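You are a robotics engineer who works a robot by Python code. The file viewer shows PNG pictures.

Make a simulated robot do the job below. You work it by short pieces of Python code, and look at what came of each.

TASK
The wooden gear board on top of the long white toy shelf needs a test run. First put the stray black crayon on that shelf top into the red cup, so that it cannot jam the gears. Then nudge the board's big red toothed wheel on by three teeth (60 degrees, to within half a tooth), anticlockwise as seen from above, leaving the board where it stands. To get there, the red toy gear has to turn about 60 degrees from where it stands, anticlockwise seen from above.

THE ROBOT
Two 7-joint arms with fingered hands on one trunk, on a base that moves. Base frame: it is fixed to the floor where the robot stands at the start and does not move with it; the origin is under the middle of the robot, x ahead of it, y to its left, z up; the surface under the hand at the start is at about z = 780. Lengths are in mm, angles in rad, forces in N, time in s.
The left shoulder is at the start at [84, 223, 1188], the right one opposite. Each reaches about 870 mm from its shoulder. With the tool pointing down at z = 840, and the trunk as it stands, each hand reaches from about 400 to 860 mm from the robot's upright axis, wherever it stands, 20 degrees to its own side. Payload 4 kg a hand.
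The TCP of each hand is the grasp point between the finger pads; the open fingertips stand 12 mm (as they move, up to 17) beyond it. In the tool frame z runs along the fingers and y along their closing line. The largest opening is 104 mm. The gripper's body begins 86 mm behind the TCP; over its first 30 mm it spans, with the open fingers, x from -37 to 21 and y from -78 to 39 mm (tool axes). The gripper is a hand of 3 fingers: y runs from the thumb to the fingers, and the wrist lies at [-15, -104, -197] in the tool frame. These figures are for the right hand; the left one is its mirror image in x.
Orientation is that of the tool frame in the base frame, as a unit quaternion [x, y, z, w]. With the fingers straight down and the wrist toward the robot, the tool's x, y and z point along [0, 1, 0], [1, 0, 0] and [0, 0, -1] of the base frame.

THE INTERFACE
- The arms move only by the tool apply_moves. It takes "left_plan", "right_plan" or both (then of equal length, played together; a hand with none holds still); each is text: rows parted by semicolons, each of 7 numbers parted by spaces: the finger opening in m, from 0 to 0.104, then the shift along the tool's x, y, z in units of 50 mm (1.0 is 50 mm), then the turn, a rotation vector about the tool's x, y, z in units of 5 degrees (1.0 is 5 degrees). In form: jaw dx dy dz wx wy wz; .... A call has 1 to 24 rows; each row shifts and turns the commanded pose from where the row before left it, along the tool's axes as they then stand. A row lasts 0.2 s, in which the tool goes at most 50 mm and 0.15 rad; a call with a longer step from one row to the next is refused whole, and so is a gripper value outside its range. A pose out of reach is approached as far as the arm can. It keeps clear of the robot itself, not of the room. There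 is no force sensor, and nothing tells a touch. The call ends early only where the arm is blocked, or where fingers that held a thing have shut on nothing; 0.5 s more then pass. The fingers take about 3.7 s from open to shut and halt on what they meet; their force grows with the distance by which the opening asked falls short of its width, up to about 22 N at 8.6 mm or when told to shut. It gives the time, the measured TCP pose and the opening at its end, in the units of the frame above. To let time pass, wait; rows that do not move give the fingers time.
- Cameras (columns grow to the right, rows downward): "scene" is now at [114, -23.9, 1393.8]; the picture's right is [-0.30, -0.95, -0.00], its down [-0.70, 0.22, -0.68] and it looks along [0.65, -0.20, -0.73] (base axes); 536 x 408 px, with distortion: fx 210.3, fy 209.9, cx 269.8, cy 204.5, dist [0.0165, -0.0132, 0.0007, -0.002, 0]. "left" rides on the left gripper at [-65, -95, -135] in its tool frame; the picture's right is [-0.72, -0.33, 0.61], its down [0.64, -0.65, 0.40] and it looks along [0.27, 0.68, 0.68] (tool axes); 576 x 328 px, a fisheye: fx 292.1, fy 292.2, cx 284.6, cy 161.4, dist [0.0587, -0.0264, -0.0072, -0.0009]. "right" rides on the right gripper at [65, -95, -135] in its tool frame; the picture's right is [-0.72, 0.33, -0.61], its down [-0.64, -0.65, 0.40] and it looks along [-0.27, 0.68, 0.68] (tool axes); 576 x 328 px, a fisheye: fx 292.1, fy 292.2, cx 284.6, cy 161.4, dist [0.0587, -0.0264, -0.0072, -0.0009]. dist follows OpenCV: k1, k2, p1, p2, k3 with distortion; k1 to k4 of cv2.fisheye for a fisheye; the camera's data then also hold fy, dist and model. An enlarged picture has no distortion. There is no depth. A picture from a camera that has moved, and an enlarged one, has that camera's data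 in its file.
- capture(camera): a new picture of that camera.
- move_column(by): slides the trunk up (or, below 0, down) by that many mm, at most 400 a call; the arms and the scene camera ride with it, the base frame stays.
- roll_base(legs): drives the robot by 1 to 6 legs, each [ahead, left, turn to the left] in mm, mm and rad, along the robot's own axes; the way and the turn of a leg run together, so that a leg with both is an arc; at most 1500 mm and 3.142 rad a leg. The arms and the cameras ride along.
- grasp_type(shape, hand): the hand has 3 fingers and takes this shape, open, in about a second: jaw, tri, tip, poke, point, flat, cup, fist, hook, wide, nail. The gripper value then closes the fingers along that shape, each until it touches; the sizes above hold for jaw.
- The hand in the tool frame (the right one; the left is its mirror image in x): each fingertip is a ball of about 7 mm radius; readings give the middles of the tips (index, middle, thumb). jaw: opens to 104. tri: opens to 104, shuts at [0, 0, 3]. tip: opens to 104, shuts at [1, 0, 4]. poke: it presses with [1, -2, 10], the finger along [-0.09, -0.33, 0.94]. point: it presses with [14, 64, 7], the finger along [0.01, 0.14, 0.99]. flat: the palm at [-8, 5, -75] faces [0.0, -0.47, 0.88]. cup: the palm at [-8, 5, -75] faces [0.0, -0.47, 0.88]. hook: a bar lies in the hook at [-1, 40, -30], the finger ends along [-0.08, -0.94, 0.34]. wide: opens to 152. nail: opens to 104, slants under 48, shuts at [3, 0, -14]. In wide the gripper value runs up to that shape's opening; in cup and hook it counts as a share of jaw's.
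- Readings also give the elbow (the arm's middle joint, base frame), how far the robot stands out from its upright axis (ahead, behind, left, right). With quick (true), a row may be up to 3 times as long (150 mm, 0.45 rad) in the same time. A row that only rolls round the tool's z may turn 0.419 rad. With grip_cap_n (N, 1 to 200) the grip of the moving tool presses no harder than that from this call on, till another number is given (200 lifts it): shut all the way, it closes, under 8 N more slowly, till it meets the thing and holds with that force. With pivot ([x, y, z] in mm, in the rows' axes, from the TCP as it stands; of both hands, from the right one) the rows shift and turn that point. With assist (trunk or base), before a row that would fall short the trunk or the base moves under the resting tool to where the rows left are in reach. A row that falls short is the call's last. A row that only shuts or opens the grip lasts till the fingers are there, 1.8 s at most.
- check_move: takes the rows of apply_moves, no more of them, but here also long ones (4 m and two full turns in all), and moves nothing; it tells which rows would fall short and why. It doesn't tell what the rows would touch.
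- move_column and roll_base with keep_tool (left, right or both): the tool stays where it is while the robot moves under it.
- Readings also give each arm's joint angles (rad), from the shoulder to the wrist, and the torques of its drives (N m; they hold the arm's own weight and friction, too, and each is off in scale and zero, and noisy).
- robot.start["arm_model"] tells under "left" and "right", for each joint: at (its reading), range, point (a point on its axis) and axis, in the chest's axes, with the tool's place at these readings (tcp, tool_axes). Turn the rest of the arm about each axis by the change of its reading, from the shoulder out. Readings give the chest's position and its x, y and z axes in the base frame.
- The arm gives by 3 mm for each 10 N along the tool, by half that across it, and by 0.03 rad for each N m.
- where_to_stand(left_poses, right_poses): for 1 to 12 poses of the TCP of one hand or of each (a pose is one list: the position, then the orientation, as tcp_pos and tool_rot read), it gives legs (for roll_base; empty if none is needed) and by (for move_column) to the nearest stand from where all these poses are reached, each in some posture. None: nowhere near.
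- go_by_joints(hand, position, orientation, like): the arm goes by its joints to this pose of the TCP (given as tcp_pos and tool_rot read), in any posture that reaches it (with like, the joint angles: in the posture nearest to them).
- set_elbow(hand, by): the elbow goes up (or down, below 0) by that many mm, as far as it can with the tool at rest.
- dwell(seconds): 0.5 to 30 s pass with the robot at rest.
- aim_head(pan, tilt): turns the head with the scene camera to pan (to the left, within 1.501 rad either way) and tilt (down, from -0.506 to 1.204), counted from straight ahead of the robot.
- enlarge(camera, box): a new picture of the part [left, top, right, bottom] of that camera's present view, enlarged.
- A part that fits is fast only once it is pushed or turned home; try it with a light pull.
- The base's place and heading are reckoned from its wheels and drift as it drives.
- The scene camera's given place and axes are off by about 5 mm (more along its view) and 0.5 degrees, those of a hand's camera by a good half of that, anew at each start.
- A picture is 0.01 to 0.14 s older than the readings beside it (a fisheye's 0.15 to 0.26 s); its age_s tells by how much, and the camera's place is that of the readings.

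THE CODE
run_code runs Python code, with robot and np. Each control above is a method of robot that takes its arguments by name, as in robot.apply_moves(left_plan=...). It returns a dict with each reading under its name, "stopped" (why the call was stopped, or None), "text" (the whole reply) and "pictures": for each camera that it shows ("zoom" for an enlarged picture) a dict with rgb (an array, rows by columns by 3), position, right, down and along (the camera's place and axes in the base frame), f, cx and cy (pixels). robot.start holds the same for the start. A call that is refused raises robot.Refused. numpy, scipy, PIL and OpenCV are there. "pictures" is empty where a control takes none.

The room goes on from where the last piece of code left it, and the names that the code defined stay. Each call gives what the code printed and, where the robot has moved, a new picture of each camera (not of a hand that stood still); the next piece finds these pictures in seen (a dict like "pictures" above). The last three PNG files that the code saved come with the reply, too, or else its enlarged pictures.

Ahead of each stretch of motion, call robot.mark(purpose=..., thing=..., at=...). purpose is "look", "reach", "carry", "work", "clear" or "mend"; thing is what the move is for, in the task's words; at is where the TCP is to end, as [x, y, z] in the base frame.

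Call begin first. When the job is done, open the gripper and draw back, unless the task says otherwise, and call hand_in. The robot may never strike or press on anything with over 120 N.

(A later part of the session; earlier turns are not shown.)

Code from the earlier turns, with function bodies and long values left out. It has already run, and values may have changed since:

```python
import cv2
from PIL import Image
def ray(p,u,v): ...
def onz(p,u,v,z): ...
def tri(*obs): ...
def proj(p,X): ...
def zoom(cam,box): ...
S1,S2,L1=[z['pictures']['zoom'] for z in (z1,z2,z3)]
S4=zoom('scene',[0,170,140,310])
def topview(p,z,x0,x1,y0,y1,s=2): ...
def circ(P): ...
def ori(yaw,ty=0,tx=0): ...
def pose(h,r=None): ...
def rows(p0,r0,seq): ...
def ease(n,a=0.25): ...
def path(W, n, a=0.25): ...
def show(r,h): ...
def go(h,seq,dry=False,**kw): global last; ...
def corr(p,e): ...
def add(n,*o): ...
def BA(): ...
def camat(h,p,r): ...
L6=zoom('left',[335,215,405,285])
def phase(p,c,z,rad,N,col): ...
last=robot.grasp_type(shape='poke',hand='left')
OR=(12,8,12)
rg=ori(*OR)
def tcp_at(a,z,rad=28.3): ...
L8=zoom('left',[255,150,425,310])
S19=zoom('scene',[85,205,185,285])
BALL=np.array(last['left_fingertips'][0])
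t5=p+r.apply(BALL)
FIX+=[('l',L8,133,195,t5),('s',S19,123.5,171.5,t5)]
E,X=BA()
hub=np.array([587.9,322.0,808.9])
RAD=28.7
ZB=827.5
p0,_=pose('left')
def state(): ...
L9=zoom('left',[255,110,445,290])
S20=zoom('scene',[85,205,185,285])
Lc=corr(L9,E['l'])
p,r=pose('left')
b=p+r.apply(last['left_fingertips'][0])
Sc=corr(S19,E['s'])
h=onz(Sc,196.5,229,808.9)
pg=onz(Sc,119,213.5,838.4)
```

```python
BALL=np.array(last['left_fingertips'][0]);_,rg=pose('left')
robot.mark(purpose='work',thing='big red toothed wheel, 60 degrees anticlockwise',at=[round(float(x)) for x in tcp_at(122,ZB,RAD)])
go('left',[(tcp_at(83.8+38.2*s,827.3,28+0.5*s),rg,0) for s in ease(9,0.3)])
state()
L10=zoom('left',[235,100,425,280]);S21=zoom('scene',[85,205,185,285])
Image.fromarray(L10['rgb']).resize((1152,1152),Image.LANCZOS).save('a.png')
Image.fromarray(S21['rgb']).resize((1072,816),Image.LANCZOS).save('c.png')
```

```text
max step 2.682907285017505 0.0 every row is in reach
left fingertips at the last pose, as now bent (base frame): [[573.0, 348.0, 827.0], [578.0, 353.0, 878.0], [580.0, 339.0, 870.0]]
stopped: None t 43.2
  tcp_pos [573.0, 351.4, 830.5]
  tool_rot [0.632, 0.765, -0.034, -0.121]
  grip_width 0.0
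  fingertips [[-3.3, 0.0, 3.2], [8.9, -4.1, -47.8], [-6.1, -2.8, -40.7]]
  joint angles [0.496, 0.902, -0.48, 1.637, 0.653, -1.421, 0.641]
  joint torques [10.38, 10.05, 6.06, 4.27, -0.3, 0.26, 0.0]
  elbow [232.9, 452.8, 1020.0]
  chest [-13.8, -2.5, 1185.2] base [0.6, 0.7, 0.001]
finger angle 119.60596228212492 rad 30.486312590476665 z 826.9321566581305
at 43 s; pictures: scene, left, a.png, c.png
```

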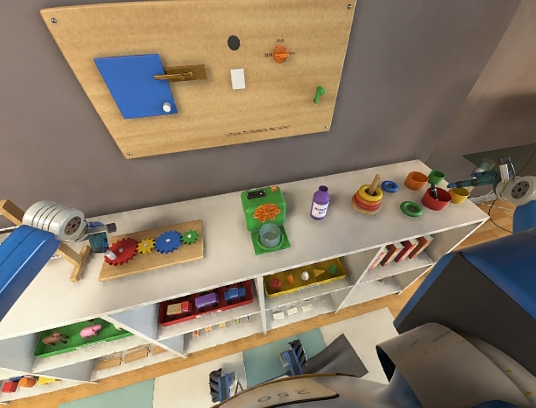

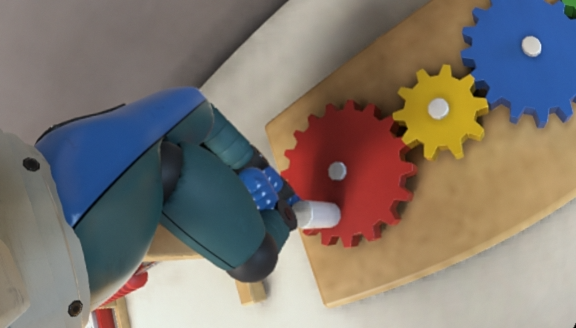

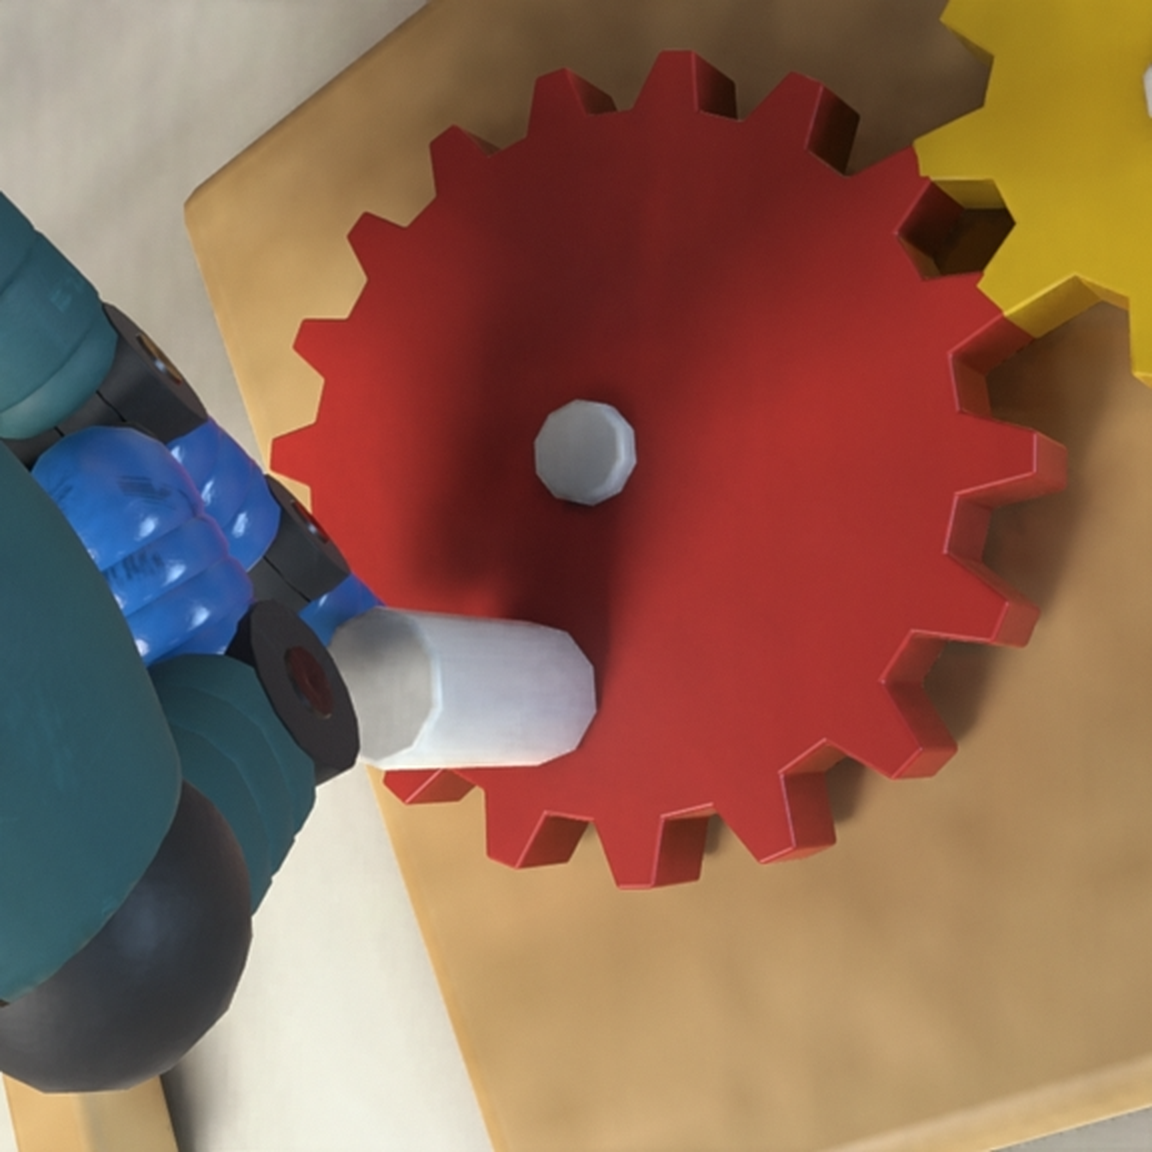

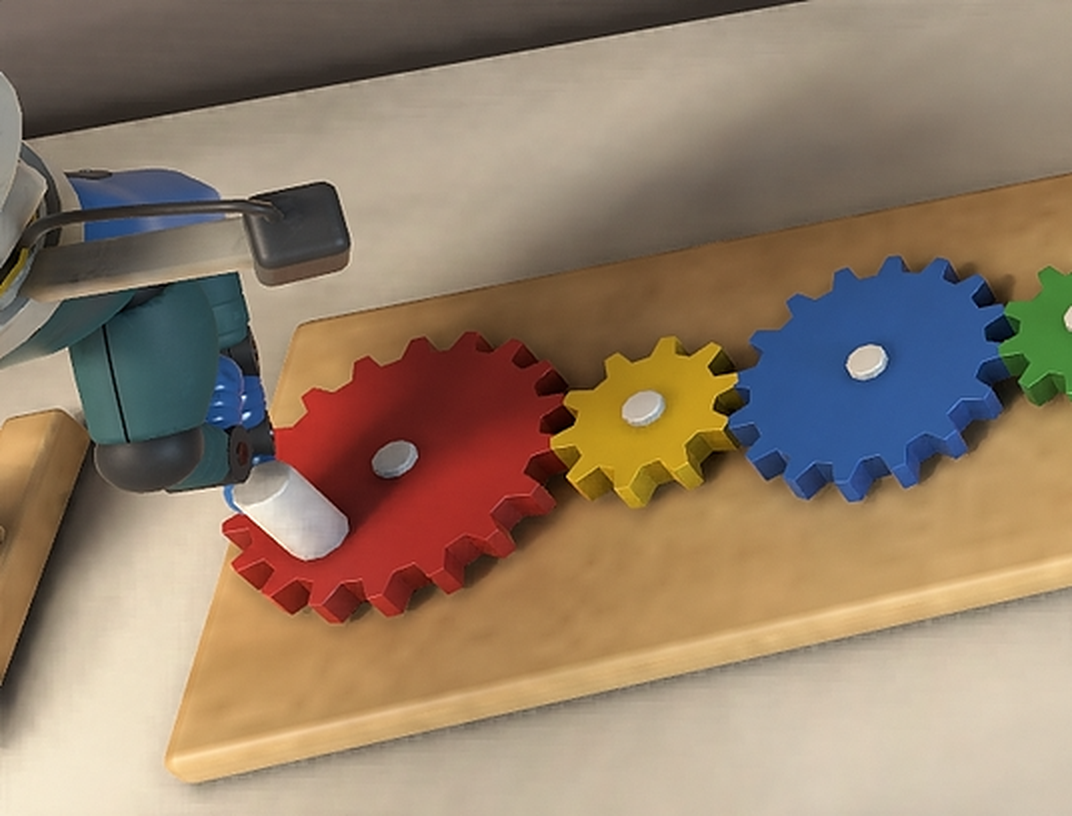

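```python
Lc=corr(L10,E['l']);h=onz(Lc,581/2,452/2,808.9);pg=onz(Lc,383/2,686/2,838.4);print(h,pg,np.degrees(np.arctan2(*(pg-h)[1::-1])))
print('phase',phase(Lc,h,806.4,45,18,L10['rgb'][320,380].astype(float)))
p,r=pose('left');b=p+r.apply(last['left_fingertips'][0]);print(b,np.linalg.norm((b-pg)[:2]))
Sc=corr(S21,E['s']);h=onz(Sc,196.5,229,808.9);pg=onz(Sc,261/2,484/2,838.4);print(h,pg,np.degrees(np.arctan2(*(pg-h)[1::-1])))
```

```text
[588.49 321.41 808.9 ] [567.12 340.   838.4 ] 138.9972566767253
phase (np.float64(-1.237089269192549), np.float64(0.12985769823936494))
[572.84 348.51 826.93] 10.25481171442466
[587.29 322.16 808.9 ] [565.56 340.1  838.4 ] 140.44560090642852
at 43 s; pictures: none, as the robot has not moved
```

```python
_,rg=pose('left')
robot.mark(purpose='work',thing='big red toothed wheel, 60 degrees anticlockwise',at=[round(float(x)) for x in tcp_at(127.6,826.9,30.2)])
go('left',[(tcp_at(119.6+8*s,826.9,30.5-0.3*s),rg,0) for s in (0.3,0.7,1)])
state()
L11=zoom('left',[235,100,425,280]);S22=zoom('scene',[85,205,185,285])
def hubpix(P,c):
    u,v=proj(corr(P,E[c]),hub)[0];im=P['rgb'].astype(int);m=((im.max(2)-im.min(2))<40)&(im.max(2)>80)
    n,lab,st,ce=cv2.connectedComponentsWithStats(m.astype(np.uint8));return ce[lab[int(v),int(u)]]
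for P in (L8,L9,L10,L11):
    Lc=corr(P,E['l']);h=onz(Lc,*hubpix(P,'l'),808.5);u,v=proj(Lc,h+[-15,-25,-2.5])[0].astype(int);print(h,phase(Lc,h,806.4,45,18,P['rgb'][v,u].astype(float)))
Image.fromarray(L11['rgb']).save('a.png')
Image.fromarray(S22['rgb']).resize((1072,816),Image.LANCZOS).save('c.png')
```

```text
max step 1.6991821562151597 0.0 every row is in reach
left fingertips at the last pose, as now bent (base frame): [[569.0, 345.0, 827.0], [575.0, 351.0, 878.0], [577.0, 337.0, 870.0]]
stopped: None t 44.7
  tcp_pos [570.1, 347.1, 830.1]
  tool_rot [0.633, 0.764, -0.033, -0.121]
  grip_width 0.0
  fingertips [[-3.3, 0.0, 3.2], [8.9, -4.1, -47.8], [-6.1, -2.8, -40.7]]
  joint angles [0.489, 0.904, -0.482, 1.653, 0.648, -1.426, 0.649]
  joint torques [10.28, 9.9, 6.12, 3.63, -0.17, 0.43, -0.1]
  elbow [231.6, 454.7, 1020.1]
  chest [-13.9, -2.6, 1185.2] base [0.6, 0.7, 0.001]
finger angle 128.96885103858418 rad 28.567615539460995 z 826.5284517280513
[587.88 321.68 808.5 ] (np.float64(7.234208413556187), np.float64(0.1707948825399568))
[587.84 321.2  808.5 ] (np.float64(6.674143151989722), np.float64(0.13345798110890605))
[588.57 321.04 808.5 ] (np.float64(-1.3602973183333547), np.float64(0.12444469143906763))
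[587.68 321.63 808.5 ] (np.float64(9.501735215016128), np.float64(0.11887617958603261))
at 45 s; pictures: scene, left, a.png, c.png
```

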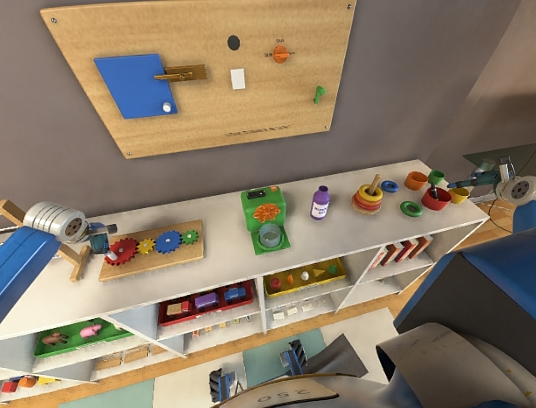

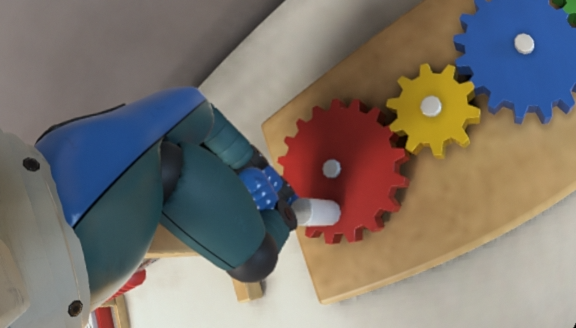

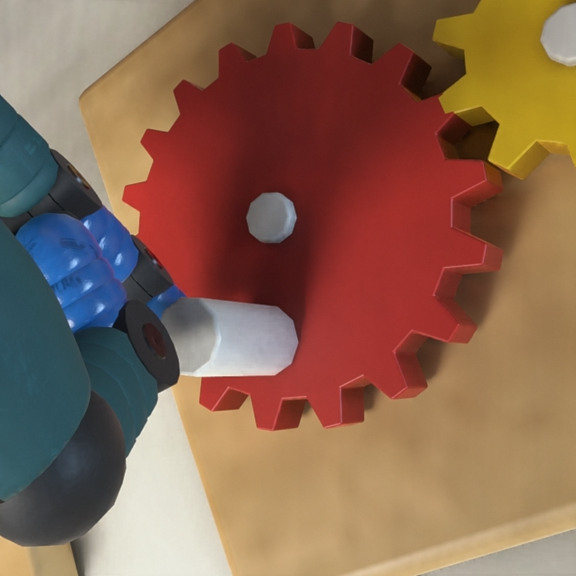

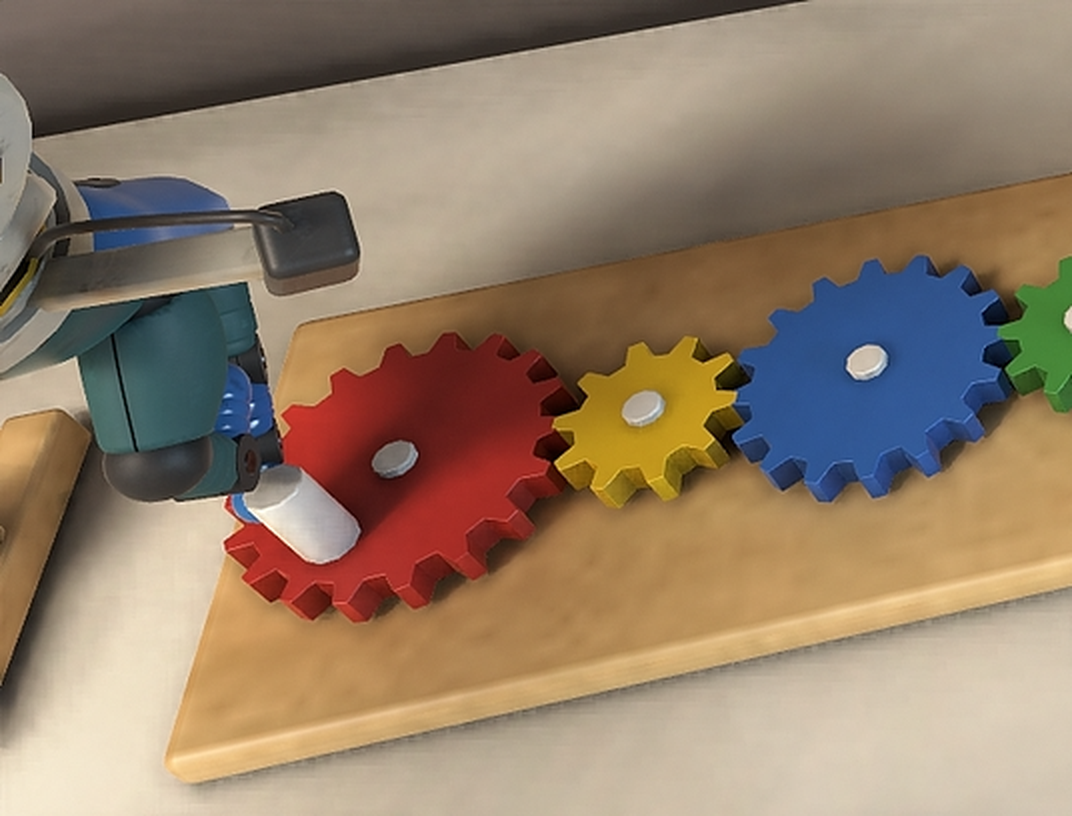

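```python
robot.mark(purpose='clear',thing='big red toothed wheel',at=[525,285,1020])
p0,_=pose('left')
seq=[(p0+[3,3.3,1],rg,0),(p0+[5.5,6,8],rg,0),(p0+[6,6.5,24],rg,0)]
seq+=path([(*(p0+[6,6.5,24]),*OR,0),(565,338,915,10,7,10,0),(525,285,1020,4,3,4,0)],7,0.2)
go('left',seq)
last=robot.grasp_type(shape='jaw',hand='left');show(last,'left')
S23=zoom('scene',[85,205,185,285]);S24=zoom('scene',[345,150,495,235]);SA=zoom('scene',[90,205,220,305])
Image.fromarray(np.hstack([S1['rgb'],SA['rgb']])).save('a.png')
Image.fromarray(S24['rgb']).resize((1072,816),Image.LANCZOS).save('b.png')
Image.fromarray(S23['rgb']).resize((1072,816),Image.LANCZOS).save('c.png')
```

```text
max step 31.60869370916805 0.04470994300921082 every row is in reach
left fingertips at the last pose, as now bent (base frame): [[524.0, 284.0, 1018.0], [523.0, 293.0, 1068.0], [525.0, 278.0, 1061.0]]
stopped: None t 47.6
  tcp_pos [523.7, 285.5, 1021.1]
  tool_rot [0.679, 0.733, -0.006, -0.04]
  grip_width 0.0
  fingertips [[-3.3, 0.0, 3.2], [8.9, -4.1, -47.8], [-6.1, -2.8, -40.7]]
  joint angles [0.588, 1.058, -0.257, 2.096, 0.904, -1.709, 0.768]
  joint torques [9.28, 9.45, 5.89, 1.92, -0.34, 0.56, -0.05]
  elbow [237.5, 482.7, 1072.6]
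  chest [-12.7, -1.0, 1185.2] base [0.6, 0.7, 0.001]
stopped: None t 48.6
  tcp_pos [523.6, 285.8, 1020.7]
  tool_rot [0.679, 0.733, -0.008, -0.04]
  grip_width 96.7
  fingertips [[-5.8, 52.5, 4.9], [11.1, 55.8, 5.0], [-0.1, -55.6, 2.6]]
  joint angles [0.586, 1.058, -0.255, 2.096, 0.906, -1.705, 0.768]
  joint torques [9.49, 8.86, 5.74, 1.96, -0.41, 0.59, -0.04]
  elbow [236.2, 482.5, 1075.1]
  chest [-12.7, -0.9, 1185.2] base [0.6, 0.7, 0.001]
at 49 s; pictures: scene, left, a.png, b.png, c.png
```

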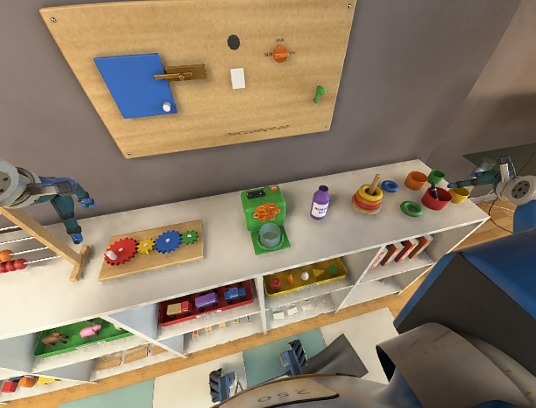

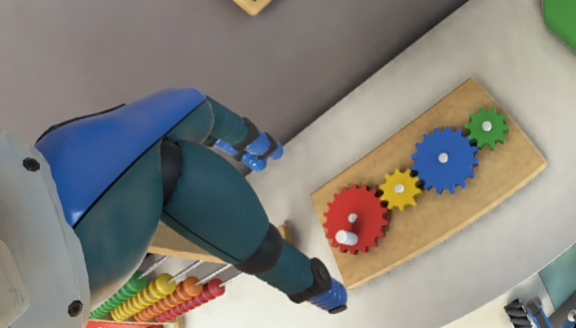

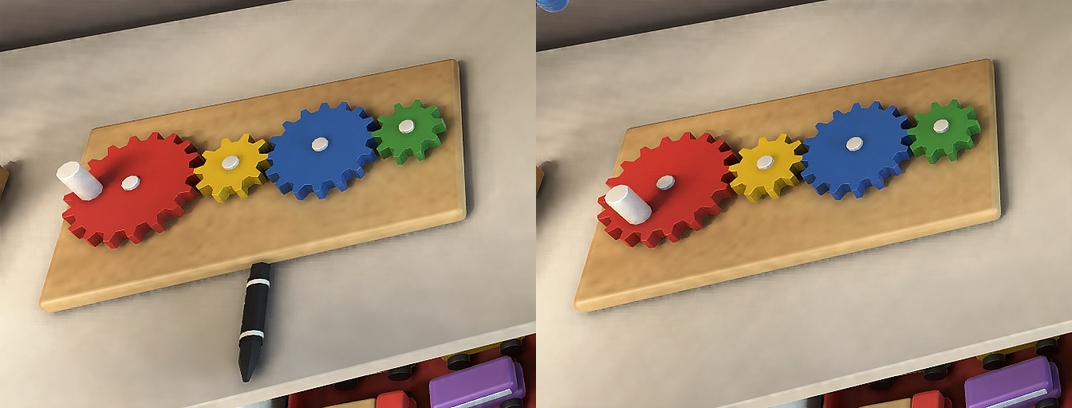

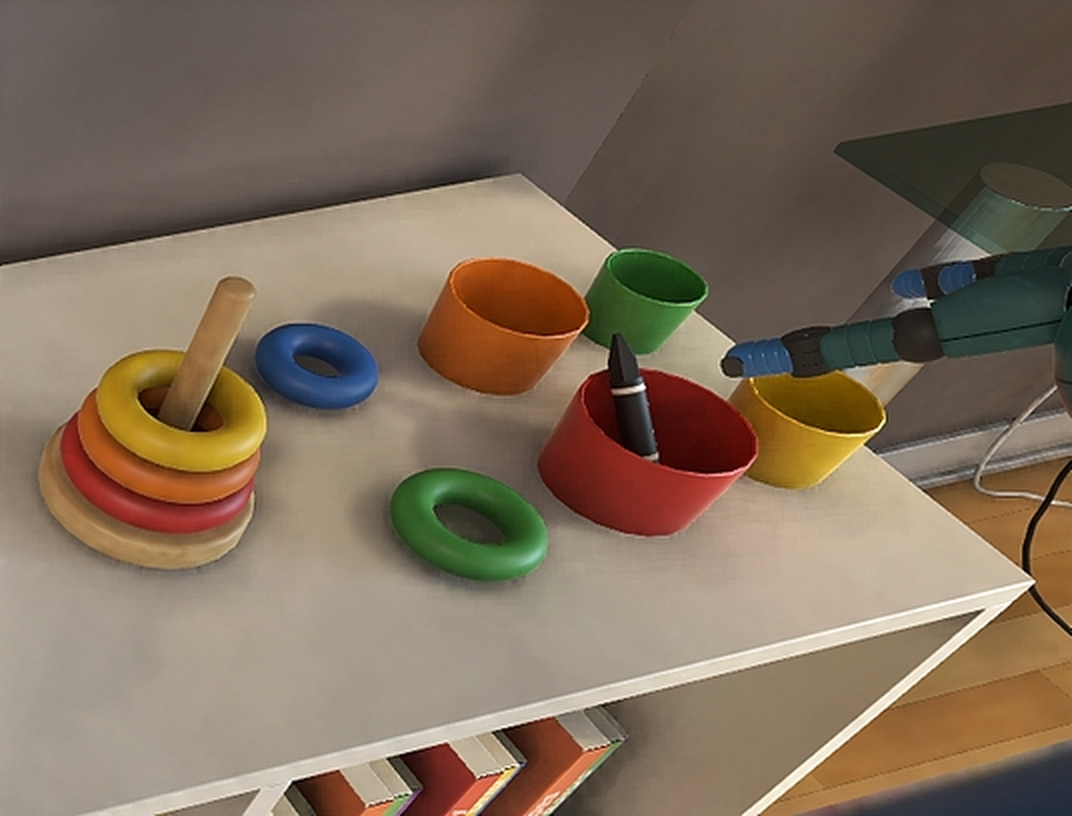

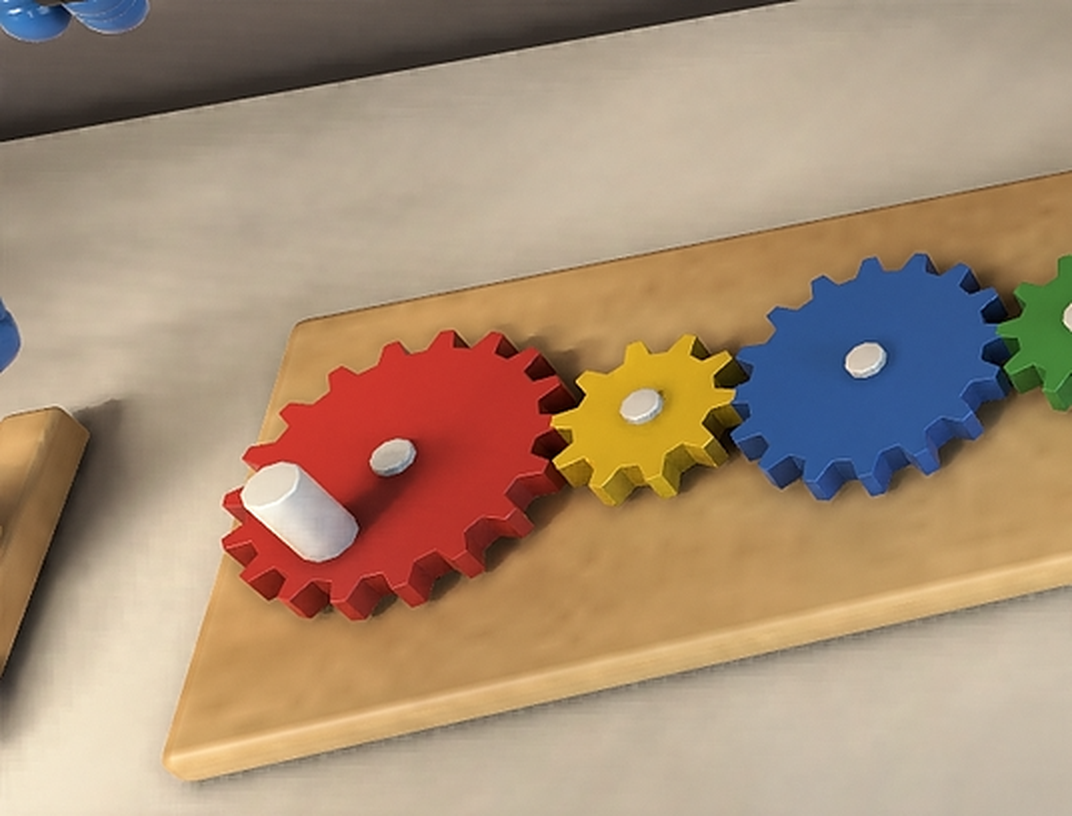

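```python
Sc=corr(S23,E['s']);h=onz(Sc,391.5/2,455.5/2,808.9);pg=onz(Sc,270/2,485/2,838.4);print(h,pg,np.degrees(np.arctan2(*(pg-h)[1::-1]))-86.75)
L12=zoom('left',[312,175,398,261]);Lc=corr(L12,E['l']);h=onz(Lc,*hubpix(L12,'l'),808.5);u,v=proj(Lc,h+[-15,-25,-2.5])[0].astype(int);print(h,phase(Lc,h,806.4,45,18,L12['rgb'][v,u].astype(float)))
Image.fromarray(np.hstack([topview(corr(L6,E['l']),806.4,525,650,260,385,4),topview(Lc,806.4,525,650,260,385,4)])).save('a.png')
Image.fromarray(np.hstack([S4['rgb'],zoom('scene',[0,170,140,310])['rgb']])).save('b.png')
```

```text
[587.62 322.07 808.9 ] [563.62 336.78 838.4 ] 61.749256385653695
[589.09 322.45 808.5 ] (np.float64(9.658894232691281), np.float64(0.21521897376057272))
at 51 s; pictures: a.png, b.png
```

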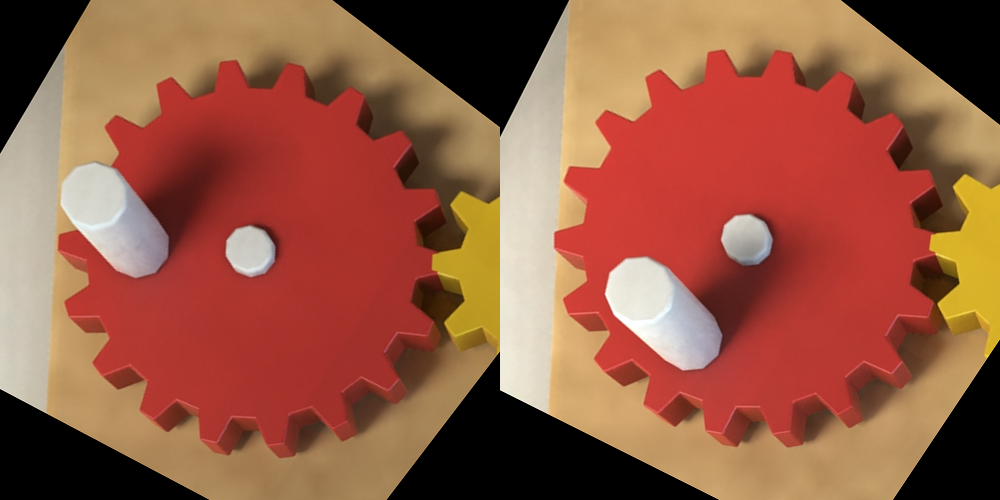

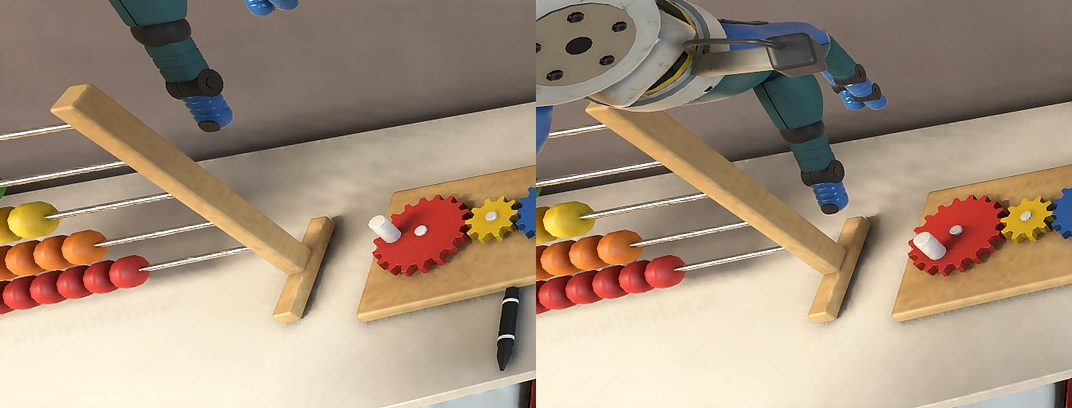

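Request:
hand_in()

```text
Handed in.
```

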